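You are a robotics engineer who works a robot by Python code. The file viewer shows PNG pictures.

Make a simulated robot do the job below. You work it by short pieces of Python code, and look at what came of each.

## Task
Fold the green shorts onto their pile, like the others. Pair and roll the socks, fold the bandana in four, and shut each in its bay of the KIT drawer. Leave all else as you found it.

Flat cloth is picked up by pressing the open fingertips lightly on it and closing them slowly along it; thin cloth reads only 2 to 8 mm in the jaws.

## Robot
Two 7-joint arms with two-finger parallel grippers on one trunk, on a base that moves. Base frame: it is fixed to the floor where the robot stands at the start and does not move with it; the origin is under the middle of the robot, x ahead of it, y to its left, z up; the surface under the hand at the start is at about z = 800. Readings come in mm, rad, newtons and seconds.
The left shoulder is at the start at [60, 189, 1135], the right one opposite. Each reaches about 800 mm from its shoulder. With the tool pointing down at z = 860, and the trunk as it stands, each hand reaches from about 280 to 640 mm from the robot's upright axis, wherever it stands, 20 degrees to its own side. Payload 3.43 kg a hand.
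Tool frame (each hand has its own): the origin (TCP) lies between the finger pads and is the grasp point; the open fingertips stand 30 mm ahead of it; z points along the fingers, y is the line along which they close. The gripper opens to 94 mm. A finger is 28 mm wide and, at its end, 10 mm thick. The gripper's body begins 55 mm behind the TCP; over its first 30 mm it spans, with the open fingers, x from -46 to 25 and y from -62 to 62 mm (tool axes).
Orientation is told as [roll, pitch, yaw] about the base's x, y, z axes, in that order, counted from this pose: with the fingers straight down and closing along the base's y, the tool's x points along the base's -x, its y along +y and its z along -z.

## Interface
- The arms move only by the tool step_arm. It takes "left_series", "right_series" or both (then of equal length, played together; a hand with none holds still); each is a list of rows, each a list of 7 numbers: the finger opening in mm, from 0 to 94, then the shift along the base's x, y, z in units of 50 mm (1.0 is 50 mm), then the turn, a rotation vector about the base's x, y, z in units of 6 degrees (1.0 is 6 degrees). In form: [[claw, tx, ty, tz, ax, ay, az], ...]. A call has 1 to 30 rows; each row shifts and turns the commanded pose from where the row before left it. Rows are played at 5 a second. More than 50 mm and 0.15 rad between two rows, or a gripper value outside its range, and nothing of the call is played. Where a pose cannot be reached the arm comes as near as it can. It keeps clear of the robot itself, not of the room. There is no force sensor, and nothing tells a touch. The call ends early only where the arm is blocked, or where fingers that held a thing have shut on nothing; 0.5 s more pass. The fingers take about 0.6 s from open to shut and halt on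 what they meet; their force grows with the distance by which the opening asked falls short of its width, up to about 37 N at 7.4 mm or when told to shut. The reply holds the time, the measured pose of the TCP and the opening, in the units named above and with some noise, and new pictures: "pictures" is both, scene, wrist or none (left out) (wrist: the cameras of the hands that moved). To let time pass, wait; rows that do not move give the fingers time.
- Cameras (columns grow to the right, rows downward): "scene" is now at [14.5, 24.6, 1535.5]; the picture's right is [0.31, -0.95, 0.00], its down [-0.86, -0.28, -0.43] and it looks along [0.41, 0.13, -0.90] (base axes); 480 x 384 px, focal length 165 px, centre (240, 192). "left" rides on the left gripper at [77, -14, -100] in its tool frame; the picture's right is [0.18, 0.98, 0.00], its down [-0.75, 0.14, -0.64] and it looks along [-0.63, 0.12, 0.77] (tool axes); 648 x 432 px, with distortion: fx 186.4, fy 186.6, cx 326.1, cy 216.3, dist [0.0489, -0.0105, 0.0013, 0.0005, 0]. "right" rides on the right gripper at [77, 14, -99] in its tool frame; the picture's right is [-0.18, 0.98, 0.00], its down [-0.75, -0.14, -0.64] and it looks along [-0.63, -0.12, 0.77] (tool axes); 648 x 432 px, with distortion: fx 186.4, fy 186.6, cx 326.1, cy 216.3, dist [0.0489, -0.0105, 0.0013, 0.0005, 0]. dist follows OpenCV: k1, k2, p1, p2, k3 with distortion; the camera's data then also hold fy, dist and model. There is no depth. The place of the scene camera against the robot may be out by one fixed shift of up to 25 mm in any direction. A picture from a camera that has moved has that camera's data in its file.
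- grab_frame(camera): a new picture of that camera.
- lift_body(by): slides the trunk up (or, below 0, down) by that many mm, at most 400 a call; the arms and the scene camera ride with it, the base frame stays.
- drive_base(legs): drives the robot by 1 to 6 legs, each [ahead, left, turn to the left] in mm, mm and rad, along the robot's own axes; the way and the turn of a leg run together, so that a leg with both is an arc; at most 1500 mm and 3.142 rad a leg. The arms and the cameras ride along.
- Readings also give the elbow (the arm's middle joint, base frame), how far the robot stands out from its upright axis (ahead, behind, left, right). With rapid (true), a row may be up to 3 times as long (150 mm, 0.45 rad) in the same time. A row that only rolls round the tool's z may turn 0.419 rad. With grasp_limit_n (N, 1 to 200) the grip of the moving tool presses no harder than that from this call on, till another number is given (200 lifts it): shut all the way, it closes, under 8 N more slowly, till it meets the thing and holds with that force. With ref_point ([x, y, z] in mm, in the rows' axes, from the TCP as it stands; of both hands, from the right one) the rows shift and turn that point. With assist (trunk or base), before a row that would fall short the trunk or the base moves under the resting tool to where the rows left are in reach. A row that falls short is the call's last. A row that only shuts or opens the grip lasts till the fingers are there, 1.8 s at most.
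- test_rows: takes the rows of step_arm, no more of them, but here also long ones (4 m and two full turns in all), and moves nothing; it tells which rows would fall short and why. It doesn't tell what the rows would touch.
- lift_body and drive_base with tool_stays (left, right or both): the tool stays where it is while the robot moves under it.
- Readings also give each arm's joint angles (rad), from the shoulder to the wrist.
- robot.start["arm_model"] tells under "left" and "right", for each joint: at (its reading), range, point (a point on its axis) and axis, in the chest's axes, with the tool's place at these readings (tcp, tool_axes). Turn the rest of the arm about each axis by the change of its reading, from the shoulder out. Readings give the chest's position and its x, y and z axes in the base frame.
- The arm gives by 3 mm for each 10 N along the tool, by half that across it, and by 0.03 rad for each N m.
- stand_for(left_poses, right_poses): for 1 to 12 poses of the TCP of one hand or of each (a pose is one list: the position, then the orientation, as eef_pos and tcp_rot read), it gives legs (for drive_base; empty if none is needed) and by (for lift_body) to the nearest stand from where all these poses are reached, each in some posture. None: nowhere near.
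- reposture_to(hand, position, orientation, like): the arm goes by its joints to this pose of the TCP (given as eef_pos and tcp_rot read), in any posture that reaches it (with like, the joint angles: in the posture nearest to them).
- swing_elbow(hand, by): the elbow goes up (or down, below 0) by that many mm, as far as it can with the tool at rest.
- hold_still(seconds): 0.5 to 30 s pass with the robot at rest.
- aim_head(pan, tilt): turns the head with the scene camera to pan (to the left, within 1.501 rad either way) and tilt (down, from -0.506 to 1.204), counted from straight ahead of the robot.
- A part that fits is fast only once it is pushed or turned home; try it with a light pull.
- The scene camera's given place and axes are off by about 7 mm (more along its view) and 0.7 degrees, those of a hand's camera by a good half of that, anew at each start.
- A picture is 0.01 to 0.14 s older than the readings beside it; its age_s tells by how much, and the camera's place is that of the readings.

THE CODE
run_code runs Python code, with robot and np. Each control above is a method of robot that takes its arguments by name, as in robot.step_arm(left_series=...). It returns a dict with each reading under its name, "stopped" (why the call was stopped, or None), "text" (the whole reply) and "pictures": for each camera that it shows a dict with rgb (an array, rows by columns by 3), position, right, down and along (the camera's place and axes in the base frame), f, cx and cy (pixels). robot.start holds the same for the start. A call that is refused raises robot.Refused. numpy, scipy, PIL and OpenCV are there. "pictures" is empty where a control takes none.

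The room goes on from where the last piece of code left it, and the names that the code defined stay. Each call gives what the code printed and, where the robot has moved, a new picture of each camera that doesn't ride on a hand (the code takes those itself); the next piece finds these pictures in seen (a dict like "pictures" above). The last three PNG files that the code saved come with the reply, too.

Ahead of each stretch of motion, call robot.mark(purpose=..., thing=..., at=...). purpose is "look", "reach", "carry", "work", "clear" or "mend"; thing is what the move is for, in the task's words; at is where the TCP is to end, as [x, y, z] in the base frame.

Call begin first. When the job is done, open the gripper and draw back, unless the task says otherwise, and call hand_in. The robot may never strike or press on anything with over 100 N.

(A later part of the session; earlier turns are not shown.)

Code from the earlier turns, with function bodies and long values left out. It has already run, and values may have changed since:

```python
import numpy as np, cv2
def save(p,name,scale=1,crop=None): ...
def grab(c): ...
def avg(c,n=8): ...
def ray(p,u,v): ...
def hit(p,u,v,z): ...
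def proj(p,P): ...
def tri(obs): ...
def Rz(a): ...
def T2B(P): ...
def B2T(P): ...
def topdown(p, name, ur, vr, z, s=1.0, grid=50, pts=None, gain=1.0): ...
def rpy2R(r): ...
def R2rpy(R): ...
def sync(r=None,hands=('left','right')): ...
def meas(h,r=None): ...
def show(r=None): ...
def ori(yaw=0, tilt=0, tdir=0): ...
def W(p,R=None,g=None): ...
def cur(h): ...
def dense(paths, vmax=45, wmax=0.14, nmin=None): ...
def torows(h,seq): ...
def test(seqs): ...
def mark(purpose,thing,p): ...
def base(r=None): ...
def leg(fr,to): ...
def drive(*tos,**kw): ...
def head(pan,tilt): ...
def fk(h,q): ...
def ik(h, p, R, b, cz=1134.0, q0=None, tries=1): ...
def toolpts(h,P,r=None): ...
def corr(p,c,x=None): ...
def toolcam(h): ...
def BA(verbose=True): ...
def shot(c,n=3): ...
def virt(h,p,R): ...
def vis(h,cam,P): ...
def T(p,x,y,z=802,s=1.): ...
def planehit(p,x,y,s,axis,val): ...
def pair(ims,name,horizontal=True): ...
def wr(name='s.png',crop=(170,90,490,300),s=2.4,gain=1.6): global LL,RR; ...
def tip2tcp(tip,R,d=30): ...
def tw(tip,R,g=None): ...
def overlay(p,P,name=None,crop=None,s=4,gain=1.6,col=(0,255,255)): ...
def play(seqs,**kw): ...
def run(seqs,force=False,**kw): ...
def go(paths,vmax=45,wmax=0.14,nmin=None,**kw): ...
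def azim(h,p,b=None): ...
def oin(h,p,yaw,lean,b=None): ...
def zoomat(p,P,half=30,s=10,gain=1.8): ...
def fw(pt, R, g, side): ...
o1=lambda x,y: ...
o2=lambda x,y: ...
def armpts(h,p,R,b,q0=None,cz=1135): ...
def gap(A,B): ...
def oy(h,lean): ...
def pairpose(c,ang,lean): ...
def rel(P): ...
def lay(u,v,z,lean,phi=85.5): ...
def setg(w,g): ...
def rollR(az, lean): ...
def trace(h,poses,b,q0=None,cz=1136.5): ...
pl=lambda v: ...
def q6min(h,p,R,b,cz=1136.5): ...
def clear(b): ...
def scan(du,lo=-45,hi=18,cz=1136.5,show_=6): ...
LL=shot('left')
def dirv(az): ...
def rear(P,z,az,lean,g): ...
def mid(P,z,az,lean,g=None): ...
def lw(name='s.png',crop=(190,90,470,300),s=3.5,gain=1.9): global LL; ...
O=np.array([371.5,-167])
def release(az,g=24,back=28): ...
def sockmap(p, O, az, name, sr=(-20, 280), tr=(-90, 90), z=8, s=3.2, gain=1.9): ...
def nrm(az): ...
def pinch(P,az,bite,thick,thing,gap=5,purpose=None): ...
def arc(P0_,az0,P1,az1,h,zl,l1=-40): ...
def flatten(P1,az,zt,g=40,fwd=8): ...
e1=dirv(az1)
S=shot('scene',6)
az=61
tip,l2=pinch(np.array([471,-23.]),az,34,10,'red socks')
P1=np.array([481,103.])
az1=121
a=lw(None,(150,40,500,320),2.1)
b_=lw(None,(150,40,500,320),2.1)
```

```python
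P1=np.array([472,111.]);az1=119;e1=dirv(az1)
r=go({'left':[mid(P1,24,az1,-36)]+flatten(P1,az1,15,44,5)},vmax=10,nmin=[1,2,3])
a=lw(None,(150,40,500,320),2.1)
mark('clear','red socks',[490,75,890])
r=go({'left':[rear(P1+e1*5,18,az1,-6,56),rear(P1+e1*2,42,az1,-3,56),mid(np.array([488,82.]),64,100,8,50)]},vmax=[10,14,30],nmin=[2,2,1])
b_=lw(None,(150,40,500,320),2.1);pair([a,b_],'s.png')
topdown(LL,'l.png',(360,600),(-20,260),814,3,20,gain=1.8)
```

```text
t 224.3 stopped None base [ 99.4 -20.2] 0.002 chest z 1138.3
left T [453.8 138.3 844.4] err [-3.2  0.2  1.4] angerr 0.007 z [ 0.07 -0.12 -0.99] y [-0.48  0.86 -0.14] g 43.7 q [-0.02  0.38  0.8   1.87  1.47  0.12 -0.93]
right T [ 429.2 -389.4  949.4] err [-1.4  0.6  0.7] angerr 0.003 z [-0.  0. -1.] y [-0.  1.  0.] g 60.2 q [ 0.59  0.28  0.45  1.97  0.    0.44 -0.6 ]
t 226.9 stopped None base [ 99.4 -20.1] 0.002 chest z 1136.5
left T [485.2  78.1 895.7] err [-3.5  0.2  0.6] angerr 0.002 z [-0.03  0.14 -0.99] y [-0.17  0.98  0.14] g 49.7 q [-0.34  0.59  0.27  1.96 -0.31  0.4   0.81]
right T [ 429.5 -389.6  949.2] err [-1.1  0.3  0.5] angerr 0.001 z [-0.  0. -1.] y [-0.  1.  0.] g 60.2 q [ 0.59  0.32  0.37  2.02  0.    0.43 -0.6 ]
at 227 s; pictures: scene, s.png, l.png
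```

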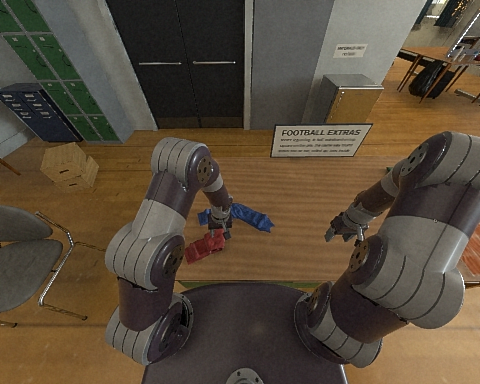

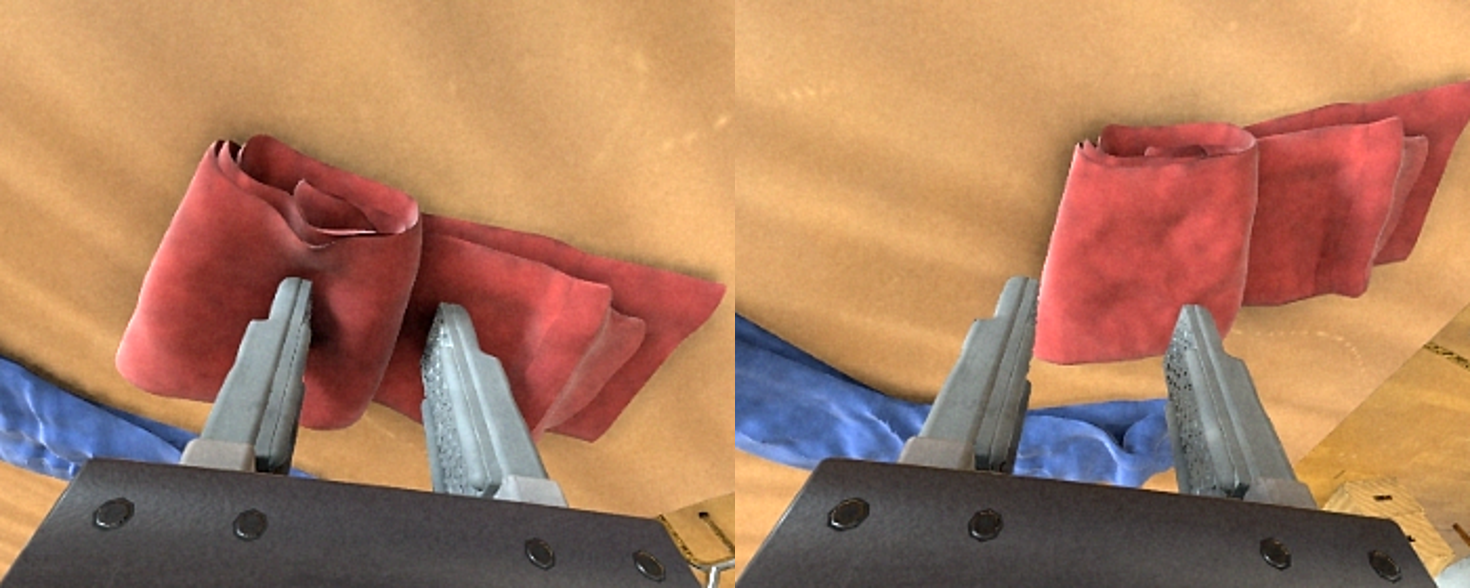

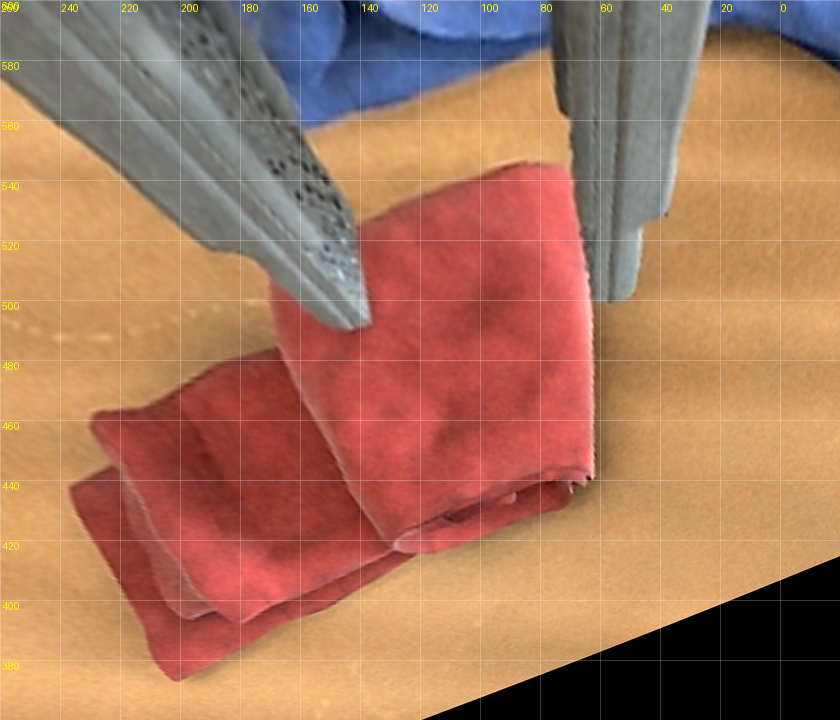

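```python
az=95
tip,l2=pinch(np.array([484,63.]),az,36,13,'red socks')
P1=np.array([431,195.]);az1=128;e1=dirv(az1)
a=lw(None,(150,40,500,320),2.1)
mark('work','red socks',[*P1,850])
r=go({'left':arc(tip[:2],az,P1,az1,60,29,-36)},vmax=15,wmax=0.12)
b_=lw(None,(150,40,500,320),2.1);pair([a,b_],'s.png')
topdown(LL,'l.png',(330,570),(40,320),814,3,20,gain=1.8)
```

```text
t 228.4 stopped None base [ 99.4 -20.2] 0.002 chest z 1136.7
left T [480.2  68.5 839.6] err [-3.4  0.6  2.7] angerr 0.004 z [-0.03  0.32 -0.95] y [-0.09  0.94  0.32] g 40.5 q [-0.46  0.76  0.36  1.79 -0.62  0.48  1.15]
right T [ 428.6 -389.5  949.4] err [-2.   0.5  0.7] angerr 0.003 z [-0.  0. -1.] y [-0.  1.  0.] g 60.2 q [ 0.59  0.32  0.37  2.02  0.    0.43 -0.6 ]
t 231.4 stopped None base [ 99.4 -20.2] 0.002 chest z 1136.5
left T [479.8  75.2 839.1] err [-3.1 -1.   2.2] angerr 0.007 z [-0.03  0.35 -0.94] y [-0.08  0.93  0.35] g 6.8 q [-0.46  0.76  0.37  1.79 -0.66  0.5   1.18]
right T [ 429.  -389.8  949.2] err [-1.5  0.2  0.5] angerr 0.001 z [-0.  0. -1.] y [-0.  1.  0.] g 60.2 q [ 0.59  0.32  0.37  2.02  0.    0.43 -0.6 ]
t 235.6 stopped None base [ 99.4 -20.2] 0.002 chest z 1132.6
left T [417.1 209.2 854.6] err [-3.1  0.3 -0.1] angerr 0.004 z [ 0.36 -0.46 -0.81] y [-0.5   0.64 -0.59] g 6.2 q [ 0.64  0.01  1.38  1.65  1.45  0.63 -1.4 ]
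right T [ 429.1 -389.   949.4] err [-1.5  0.9  0.7] angerr 0.001 z [-0.  0. -1.] y [-0.  1.  0.] g 60.2 q [ 0.59  0.35  0.3   2.06  0.    0.43 -0.6 ]
at 237 s; pictures: scene, s.png, l.png
```

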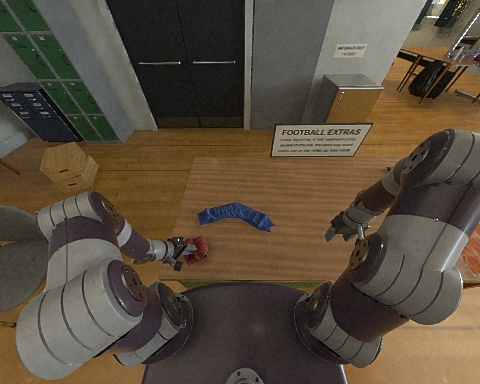

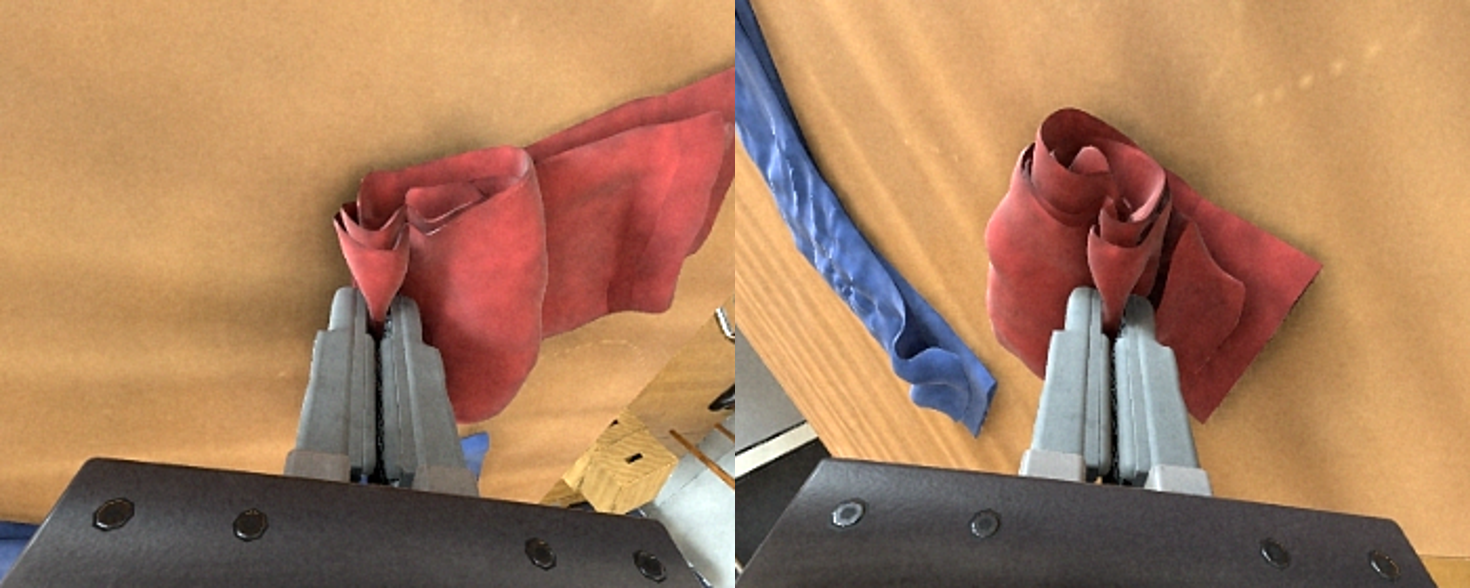

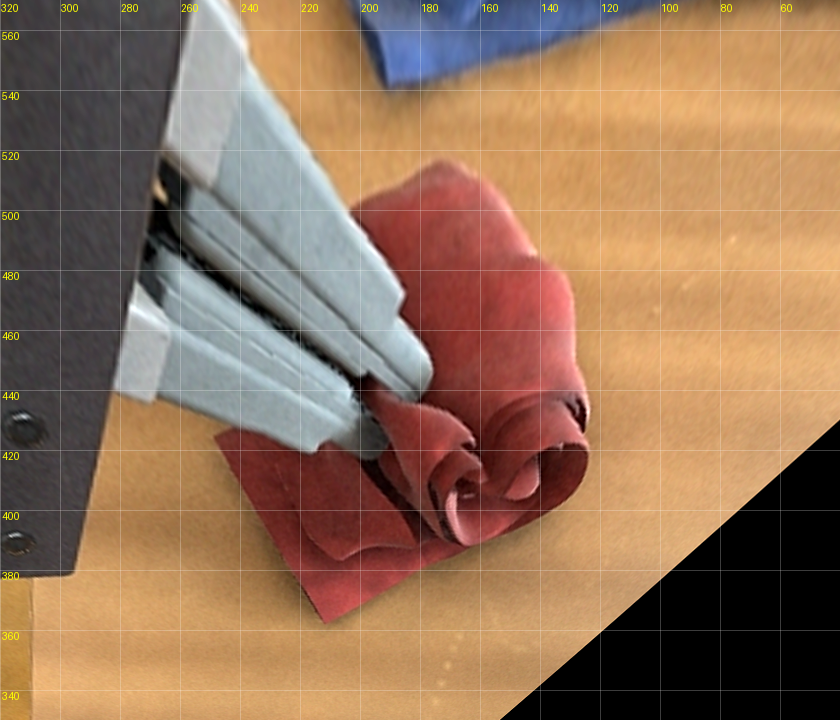

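```python
P1=np.array([422,205.]);az1=124;e1=dirv(az1)
r=go({'left':[mid(P1,28,az1,-36)]+flatten(P1,az1,19,44,5)},vmax=10,nmin=[1,2,3])
a=lw(None,(150,40,500,320),2.1)
mark('clear','red socks',[440,190,910])
r=go({'left':[rear(P1+e1*5,22,az1,-8,58),rear(P1+e1*2,46,az1,-8,58),mid(np.array([445,185.]),85,105,-5,56)]},vmax=[10,14,30],nmin=[2,2,1])
b_=lw(None,(150,40,500,320),2.1);pair([a,b_],'s.png')
topdown(LL,'l.png',(330,570),(40,320),816,3,20,gain=1.8)
```

```text
t 239.6 stopped None base [ 99.4 -20.2] 0.002 chest z 1132.6
left T [403.2 231.  848.4] err [-1.5  0.3  1.4] angerr 0.003 z [ 0.08 -0.12 -0.99] y [-0.56  0.82 -0.14] g 43.5 q [ 0.37  0.16  1.01  1.88  1.23  0.14 -1.  ]
right T [ 429.5 -389.3  949.1] err [-1.   0.6  0.4] angerr 0.001 z [-0.  0. -1.] y [-0.  1.  0.] g 60.2 q [ 0.59  0.35  0.3   2.06  0.    0.43 -0.6 ]
t 242.8 stopped None base [ 99.4 -20.2] 0.002 chest z 1132.6
left T [440.9 187.6 916.8] err [-3.4  0.1  0.5] angerr 0.006 z [ 0.02 -0.08 -1.  ] y [-0.26  0.96 -0.08] g 57.5 q [ 0.14  0.58 -0.03  2.43  0.52  0.17 -0.39]
right T [ 429.  -389.4  949.3] err [-1.5  0.5  0.6] angerr 0.001 z [-0.  0. -1.] y [-0.  1.  0.] g 60.2 q [ 0.59  0.35  0.3   2.06  0.    0.43 -0.6 ]
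at 243 s; pictures: scene, s.png, l.png
```

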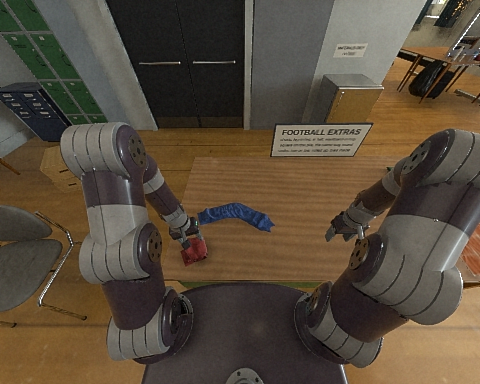

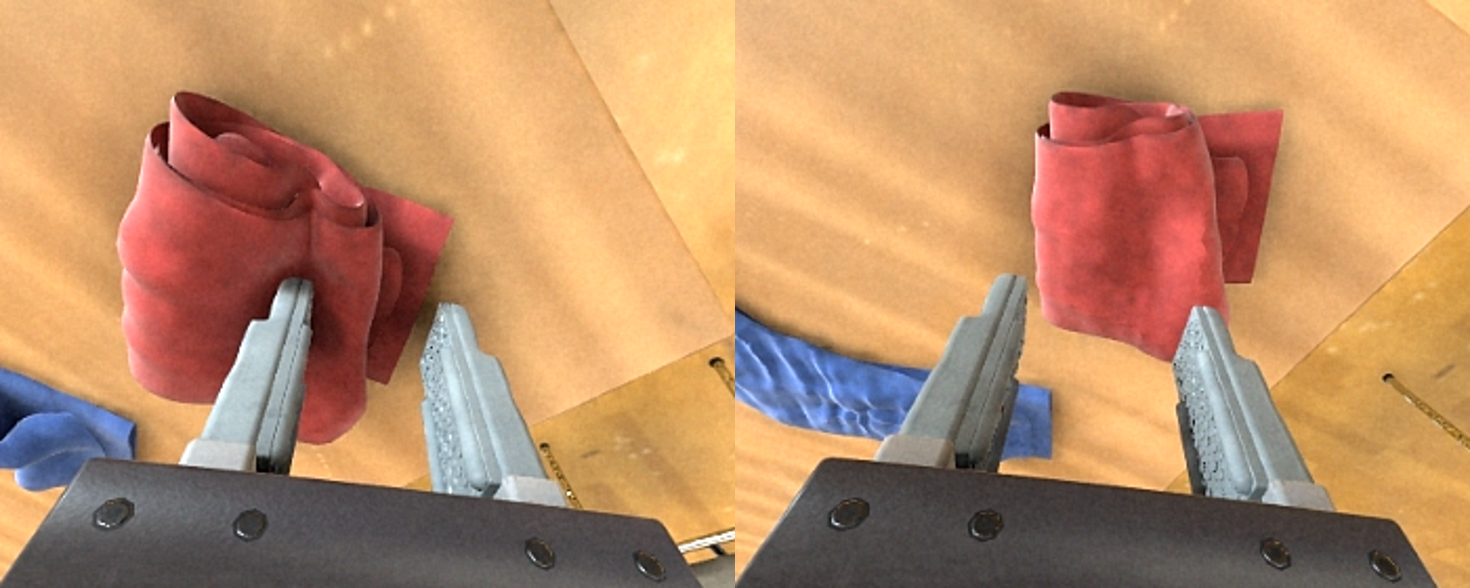

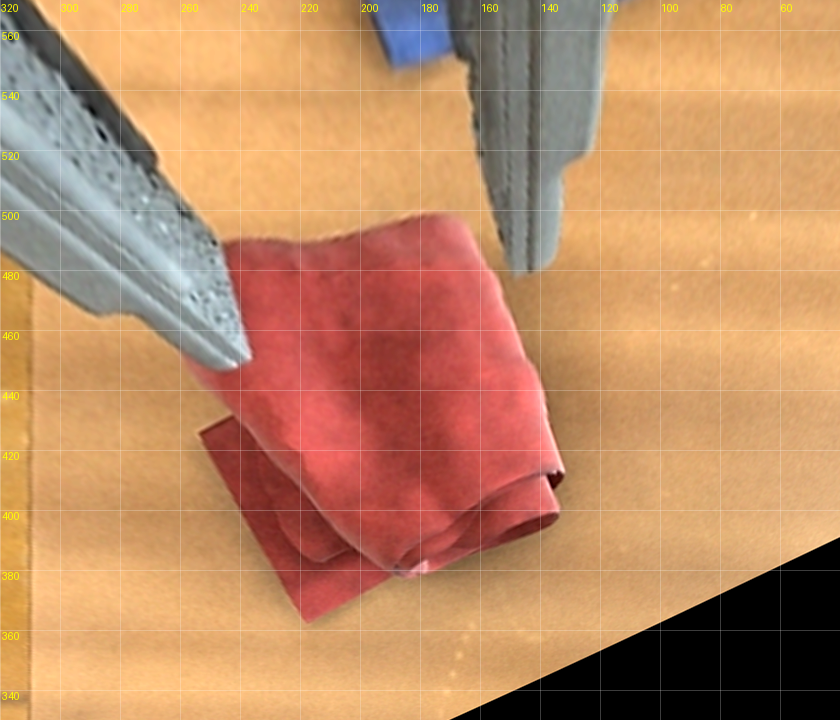

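```python
mark('reach','blue socks',[553,-145,885])
r=drive((262,-35,0))
r=go({'left':[mid(np.array([575,-20.]),90,75,0,54),mid(np.array([562,-125.]),62,60,5,52)]})
LL=shot('left');S=shot('scene',6)
pair([topdown(LL,None,(480,740),(-220,120),805,2.3,20,gain=1.8),topdown(S,None,(480,740),(-100,240),805,2.3,20,gain=1.6)],'l.png')
```

```text
t 245.6 stopped None base [262.1 -36.1] -0.005 chest z 1132.6
left T [602.9 172.1 917.3] err [0. 0. 0.] angerr 0.0 z [ 0.03 -0.08 -1.  ] y [-0.26  0.96 -0.09] g 57.5 q [ 0.14  0.58 -0.03  2.43  0.53  0.17 -0.4 ]
right T [ 589.9 -404.9  949.8] err [0. 0. 0.] angerr 0.0 z [-0.  0. -1.] y [-0.  1.  0.] g 60.2 q [ 0.59  0.35  0.3   2.06  0.    0.43 -0.6 ]
t 247.6 stopped None base [262.1 -36.1] -0.005 chest z 1128.8
left T [ 560.4 -127.8  892.1] err [-0.3 -0.6 -1.2] angerr 0.006 z [ 0.04  0.08 -1.  ] y [0.5  0.86 0.09] g 51.6 q [-0.91  0.79 -0.07  2.05 -0.2   0.41  0.57]
right T [ 590.1 -405.4  949.1] err [ 0.2 -0.5 -0.7] angerr 0.002 z [-0.  0. -1.] y [-0.  1.  0.] g 60.2 q [ 0.58  0.4   0.2   2.12  0.    0.43 -0.59]
at 248 s; pictures: scene, l.png
```

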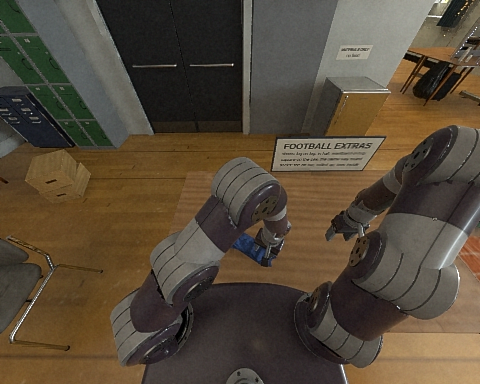

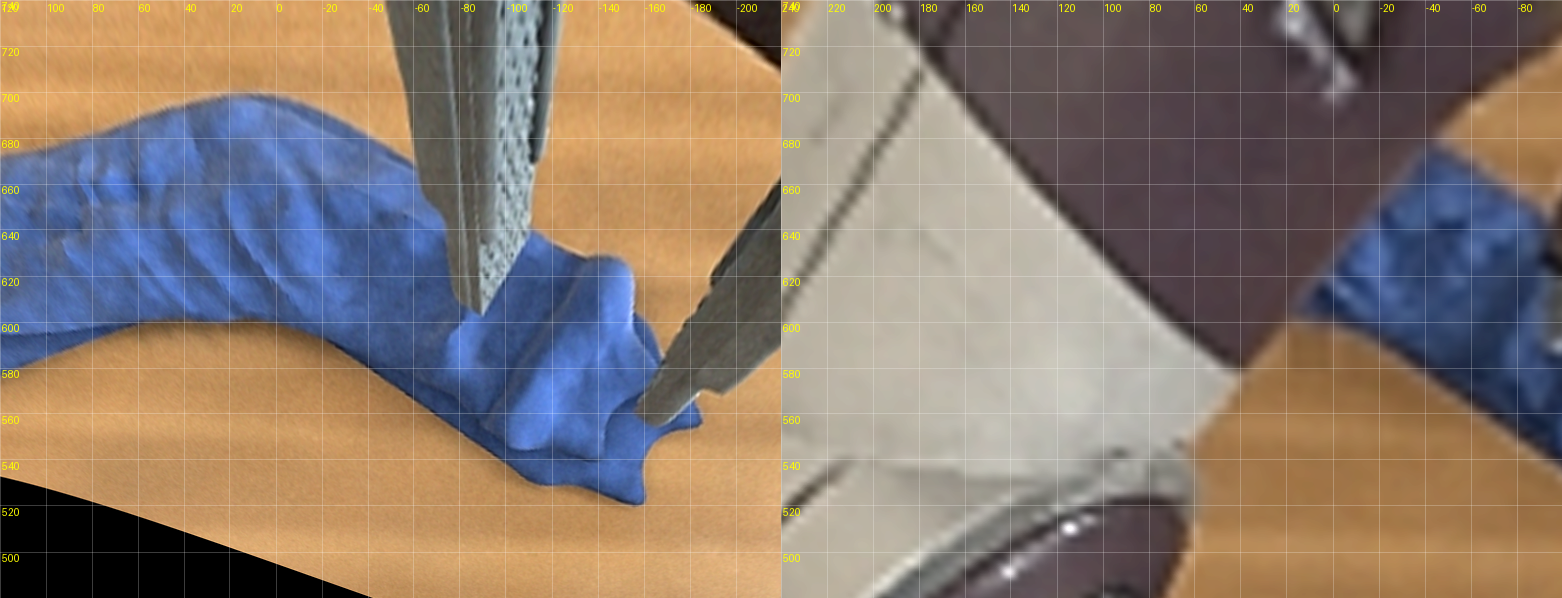

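```python
O=np.array([538.5,-171.]);az=57;e=dirv(az);n=nrm(az)
mark('reach','blue socks',[*(O+e*26),830])
r=go({'left':[rear(O-2*e+2*n,22,az,6,56),rear(O-2*e+2*n,-0.5,az,6,56)]},vmax=[30,8])
mark('work','blue socks',[*(O+e*45),830])
r=go({'left':[rear(O+14*e+2*n,-0.5,az,7,38),rear(O+28*e+2*n,0,az,9,22),rear(O+45*e+2*n,1,az,9,0),rear(O+45*e+2*n,1.3,az,9,0)]},nmin=[3,3,4,1])
a=lw(None,(150,40,500,320),2.1)
P1=O+90*e-2*n;az1=68
mark('work','blue socks',[*P1,840])
r=go({'left':arc(O+45*e+2*n,az,P1,az1,24,16,-38)},vmax=15,wmax=0.12)
b_=lw(None,(150,40,500,320),2.1);pair([a,b_],'s.png')
sockmap(LL,O,az,'l.png',(0,280))
```

```text
t 249.0 stopped None base [262.  -36.1] -0.005 chest z 1128.8
left T [ 553.1 -154.1  835. ] err [ 0.6 -1.1  1.3] angerr 0.007 z [ 0.05  0.08 -1.  ] y [0.54 0.83 0.1 ] g 55.6 q [-0.97  0.96 -0.03  1.92 -0.27  0.34  0.65]
right T [ 589.9 -404.8  949.4] err [-0.1  0.1 -0.4] angerr 0.0 z [-0.  0. -1.] y [-0.  1.  0.] g 60.2 q [ 0.59  0.4   0.2   2.12  0.    0.43 -0.59]
t 251.3 stopped None base [262.2 -36. ] -0.005 chest z 1128.7
left T [ 562.1 -140.1  834.1] err [ 0.  -1.8  1.8] angerr 0.004 z [ 0.09  0.13 -0.99] y [0.54 0.83 0.16] g 5.4 q [-0.96  0.96 -0.02  1.92 -0.41  0.38  0.78]
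right T [ 589.6 -405.3  949.3] err [-0.3 -0.4 -0.5] angerr 0.001 z [-0.  0. -1.] y [-0.  1.  0.] g 60.2 q [ 0.59  0.4   0.2   2.12  0.    0.43 -0.59]
t 253.5 stopped None base [262.1 -36.1] -0.005 chest z 1128.6
left T [592.8 -77.4 840.2] err [ 0.1 -0.1 -0.8] angerr 0.006 z [-0.23 -0.57 -0.79] y [ 0.3   0.73 -0.62] g 4.9 q [-0.34  0.78  0.4   1.85  1.41  0.67 -1.42]
right T [ 590.4 -404.9  949.3] err [ 0.4  0.  -0.5] angerr 0.002 z [-0.  0. -1.] y [-0.  1.  0.] g 60.2 q [ 0.59  0.4   0.2   2.12  0.    0.43 -0.6 ]
at 254 s; pictures: scene, s.png, l.png
```

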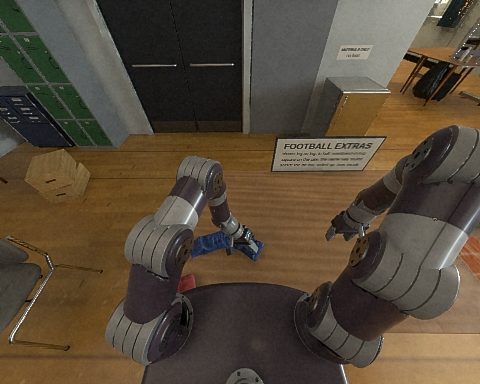

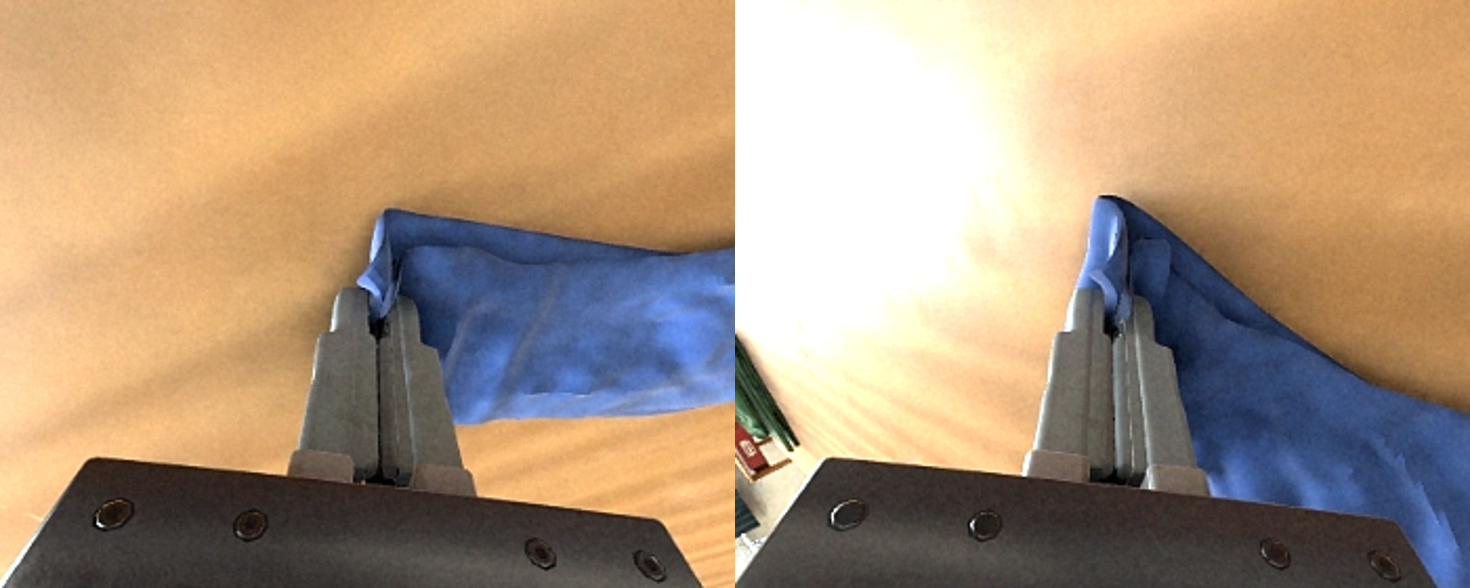

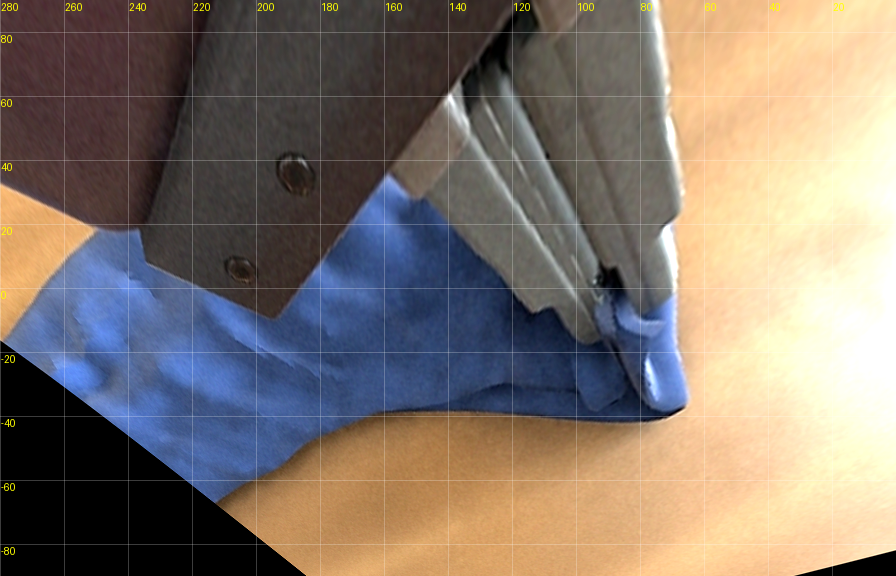

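```python
e1=dirv(az1)
r=go({'left':flatten(P1,az1,9,44,6)},vmax=10,nmin=[2,3])
a=lw(None,(150,40,500,320),2.06)
mark('clear','blue socks',[*(O+e*85),885])
r=go({'left':[rear(P1+e1*6,14,az1,-6,54),rear(P1+e1*2,36,az1,-3,54),mid(O+82*e,56,62,8,44)]},vmax=[10,14,30],nmin=[1,2,1])
LL=shot('left');b_=sockmap(LL,O,az,None,(20,280));pair([a,b_],'s.png')
```

```text
t 254.9 stopped None base [262.2 -36. ] -0.005 chest z 1128.7
left T [597.8 -65.8 840. ] err [ 0. -1.  3.] angerr 0.005 z [-0.05 -0.13 -0.99] y [ 0.37  0.92 -0.14] g 43.2 q [-0.58  0.85  0.06  2.08  0.81  0.19 -0.6 ]
right T [ 589.8 -405.7  949.3] err [-0.1 -0.8 -0.5] angerr 0.001 z [-0.  0. -1.] y [-0.  1.  0.] g 60.2 q [ 0.59  0.4   0.2   2.12  0.    0.43 -0.59]
t 257.2 stopped None base [262.1 -36.1] -0.005 chest z 1128.7
left T [ 581.  -106.3  886.4] err [-0.2 -0.4 -0.7] angerr 0.005 z [ 0.06  0.13 -0.99] y [0.47 0.87 0.14] g 44.3 q [-0.85  0.85 -0.15  2.09 -0.32  0.42  0.66]
right T [ 590.4 -405.4  949.4] err [ 0.4 -0.5 -0.4] angerr 0.002 z [-0.  0. -1.] y [-0.  1.  0.] g 60.2 q [ 0.59  0.4   0.2   2.12  0.    0.43 -0.59]
at 257 s; pictures: scene, s.png
```

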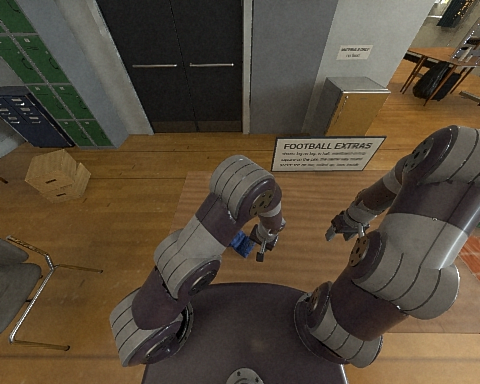

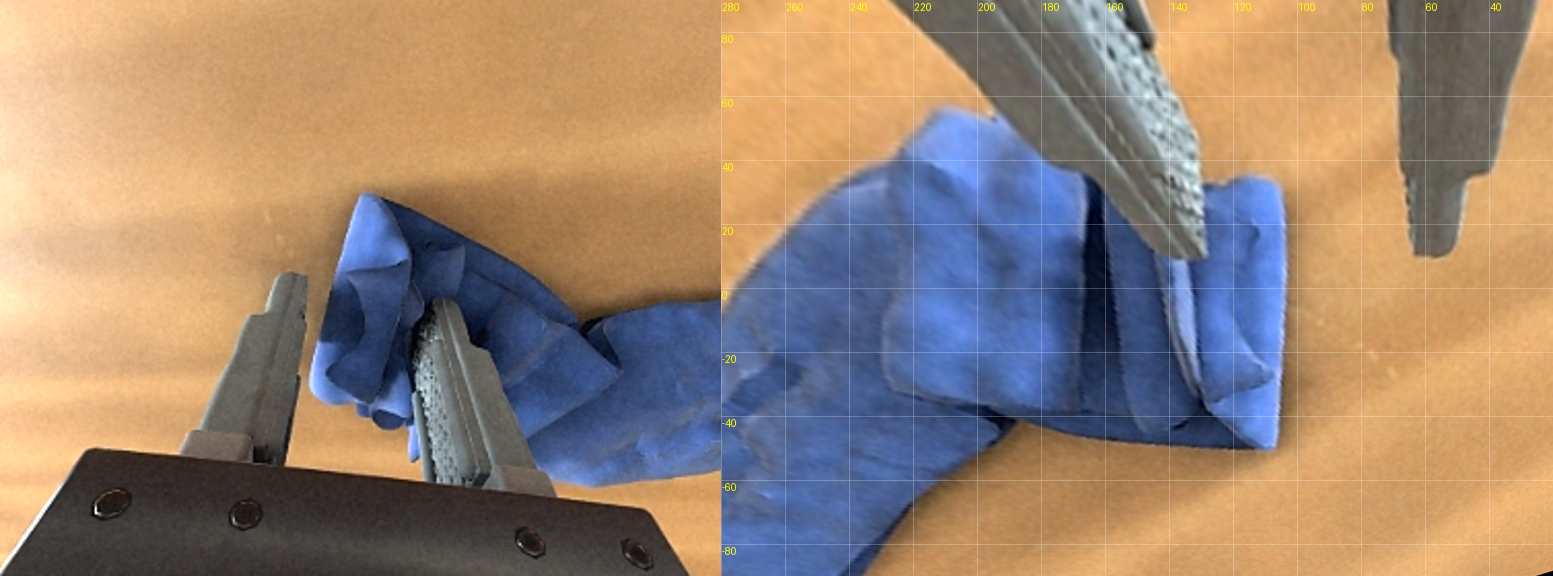

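```python
LL=shot('left',8);overlay(LL,None,'s.png',(270,100,500,290),6,2.2)
RR=shot('right',8);overlay(RR,None,'r.png',(470,60,648,220),6,2.0)
topdown(LL,'l.png',(500,740),(-160,160),806,3,20,gain=2)
```

```text
at 257 s; pictures: s.png, r.png, l.png
```

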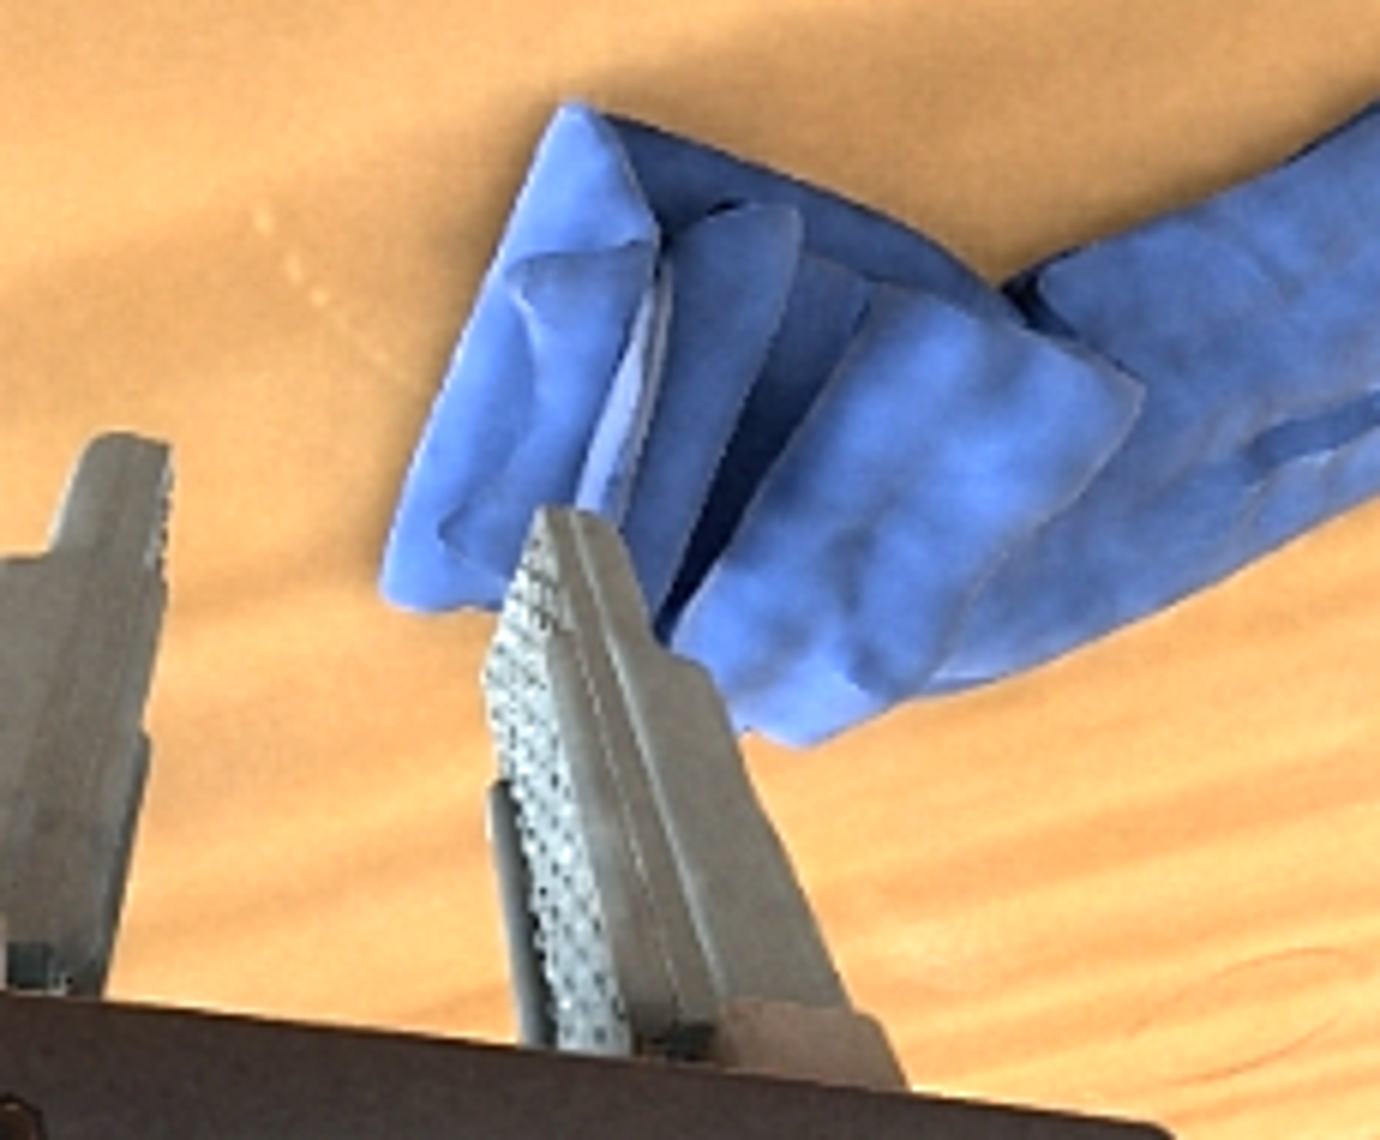

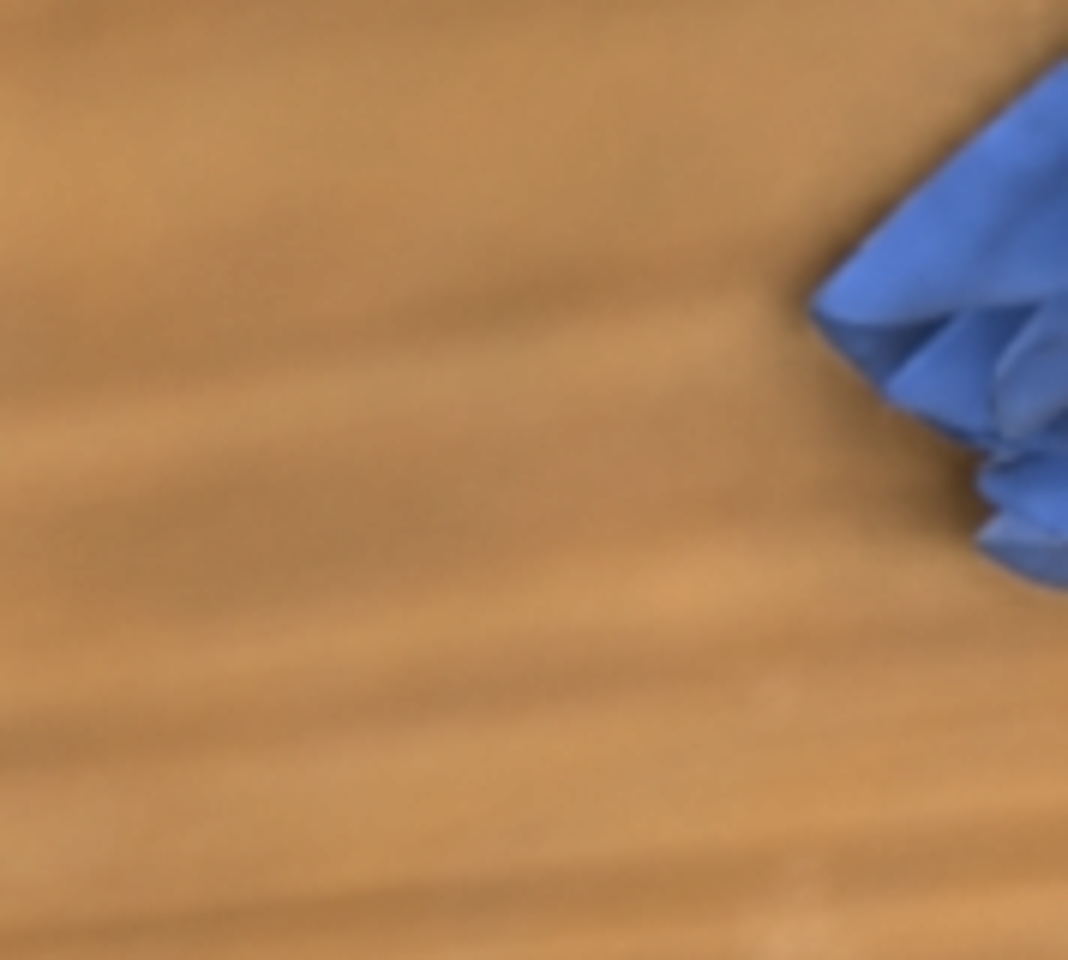

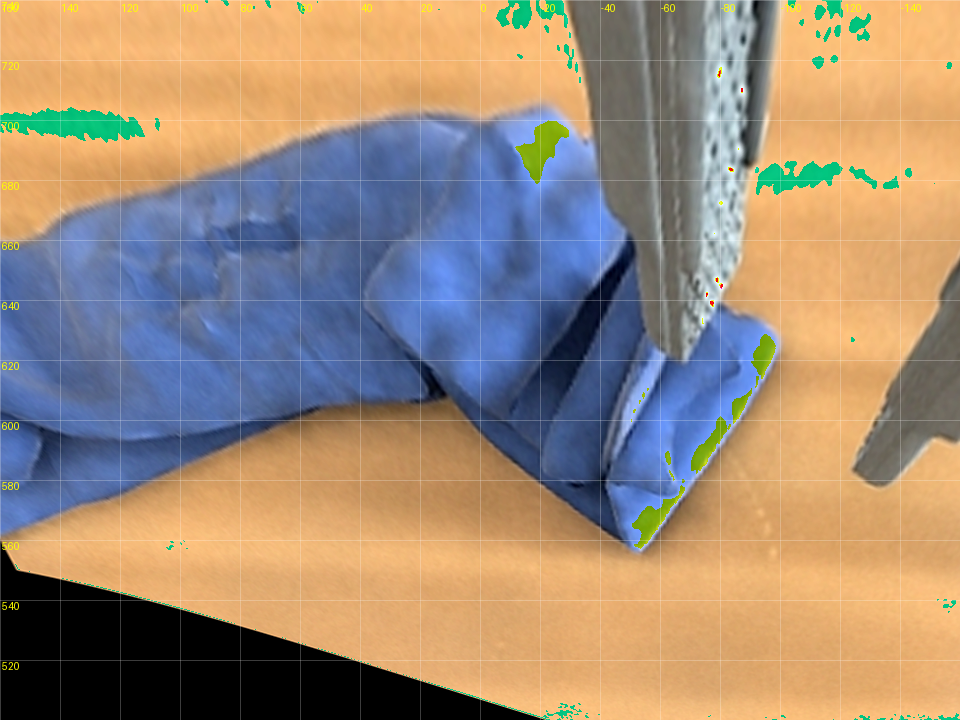

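```python
def topdown_(p,name,ur,vr,z,s=1.0,grid=50,pts=None,gain=1.0,_t=topdown): return _t(p,name,ur,vr,z,s,grid,pts,float(gain))
topdown=topdown_
tip,l2=pinch(O+105*e-5*n,57,34,7,'blue socks',purpose='mend')
a=lw(None,(150,40,500,320),2.1)
mark('mend','blue socks',[*(O+e*85),840])
r=go({'left':[mid(O+125*e-4*n,50,57,8),mid(O+145*e-2*n,105,57,5)]},vmax=18)
b_=lw(None,(150,40,500,320),2.1);pair([a,b_],'s.png')
RR=shot('right',3);overlay(RR,None,'r.png',(400,40,648,280),4,2.0)
```

```text
t 258.4 stopped None base [262.1 -36.1] -0.005 chest z 1128.9
left T [595.3 -73.  836.4] err [-1.  -0.2  1.5] angerr 0.005 z [ 0.1   0.15 -0.98] y [0.53 0.82 0.18] g 38.3 q [-0.79  0.94 -0.06  2.07 -0.67  0.29  0.87]
right T [ 590.3 -405.4  949.5] err [ 0.4 -0.5 -0.3] angerr 0.002 z [-0.  0. -1.] y [-0.  1.  0.] g 60.2 q [ 0.59  0.4   0.2   2.12  0.    0.43 -0.59]
t 261.1 stopped None base [262.1 -36.1] -0.005 chest z 1128.8
left T [600.7 -66.2 835.2] err [-0.9 -1.6  1.3] angerr 0.006 z [ 0.12  0.18 -0.98] y [0.53 0.82 0.22] g 4.1 q [-0.78  0.94 -0.05  2.06 -0.75  0.32  0.94]
right T [ 590.2 -405.5  949.3] err [ 0.3 -0.7 -0.5] angerr 0.002 z [-0.  0. -1.] y [-0.  1.  0.] g 60.2 q [ 0.59  0.4   0.2   2.12  0.    0.43 -0.59]
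t 263.1 stopped None base [262.1 -36.1] -0.005 chest z 1128.7
left T [613.2 -50.7 936.1] err [-1.1 -0.2 -0.2] angerr 0.002 z [ 0.05  0.07 -1.  ] y [0.54 0.84 0.09] g 4.1 q [-0.66  0.68 -0.15  2.18 -0.2   0.44  0.26]
right T [ 590.3 -405.4  949.4] err [ 0.4 -0.5 -0.4] angerr 0.002 z [-0.  0. -1.] y [-0.  1.  0.] g 60.2 q [ 0.59  0.4   0.2   2.12  0.    0.43 -0.6 ]
at 263 s; pictures: scene, s.png, r.png
```

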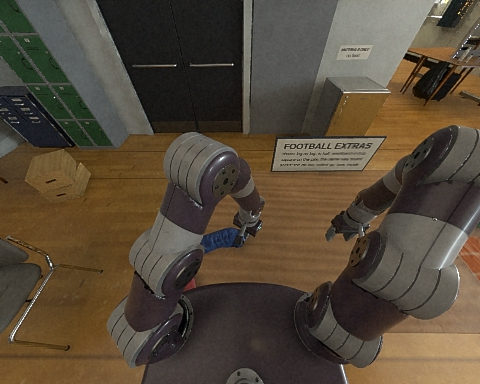

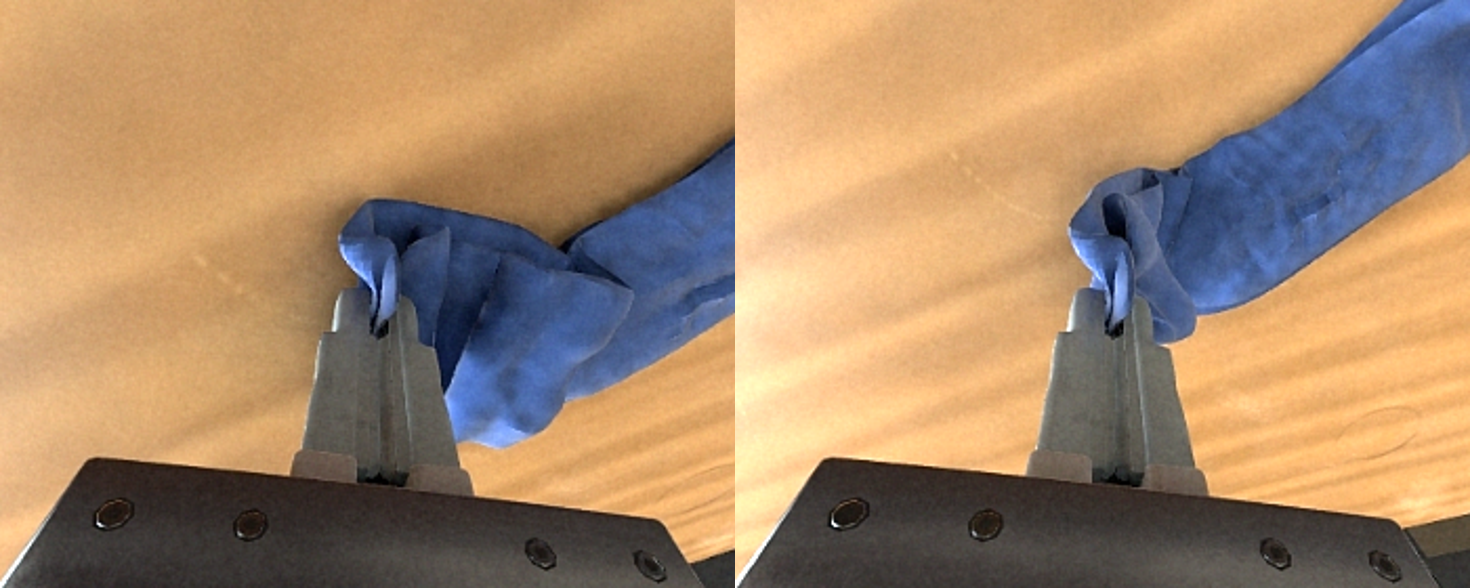

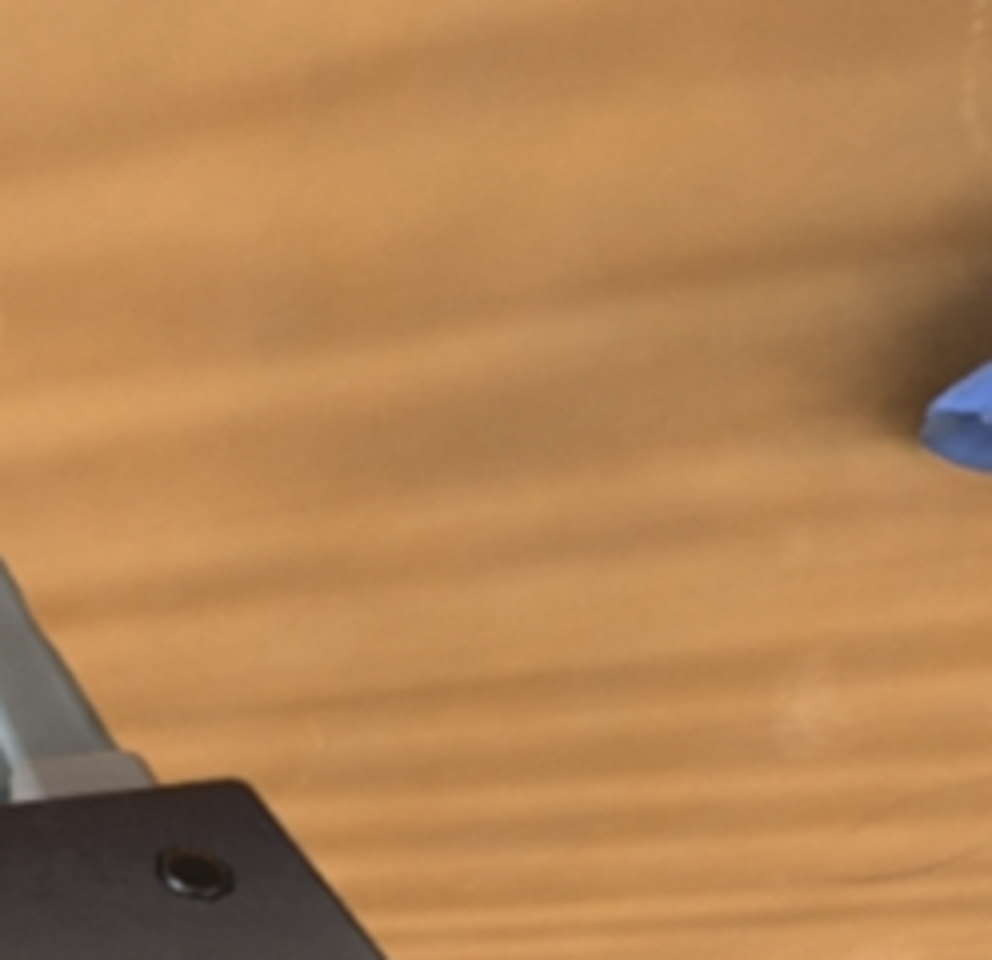

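```python
r=go({'left':[mid(O+160*e,150,57,3)]},vmax=18)
a=lw(None,(150,40,500,320),2.1)
r=go({'left':[mid(O+100*e,85,57,6),mid(O+50*e,30,57,8)]},vmax=16)
b_=lw(None,(150,40,500,320),2.1);pair([a,b_],'s.png')
sockmap(LL,O,57,'l.png',(0,320),(-120,80),z=5)
```

```text
t 264.2 stopped None base [262.1 -36.1] -0.005 chest z 1128.7
left T [624.1 -39.1 980.7] err [-0.7 -1.  -0.7] angerr 0.004 z [ 0.03  0.05 -1.  ] y [0.54 0.84 0.06] g 4.1 q [-0.6   0.59 -0.19  2.18 -0.1   0.57  0.11]
right T [ 590.4 -405.5  949.3] err [ 0.5 -0.6 -0.5] angerr 0.002 z [-0.  0. -1.] y [-0.  1.  0.] g 60.2 q [ 0.59  0.4   0.2   2.12  0.    0.43 -0.6 ]
t 267.2 stopped None base [262.1 -36.1] -0.005 chest z 1128.7
left T [ 563.  -133.4  859.7] err [-0.4 -0.8 -1.4] angerr 0.004 z [ 0.07  0.11 -0.99] y [0.54 0.83 0.14] g 4.1 q [-0.94  0.9  -0.07  2.   -0.35  0.38  0.69]
right T [ 590.2 -405.1  949.2] err [ 0.2 -0.2 -0.6] angerr 0.002 z [-0.  0. -1.] y [-0.  1.  0.] g 60.2 q [ 0.59  0.4   0.2   2.12  0.    0.43 -0.59]
at 267 s; pictures: scene, s.png, l.png
```

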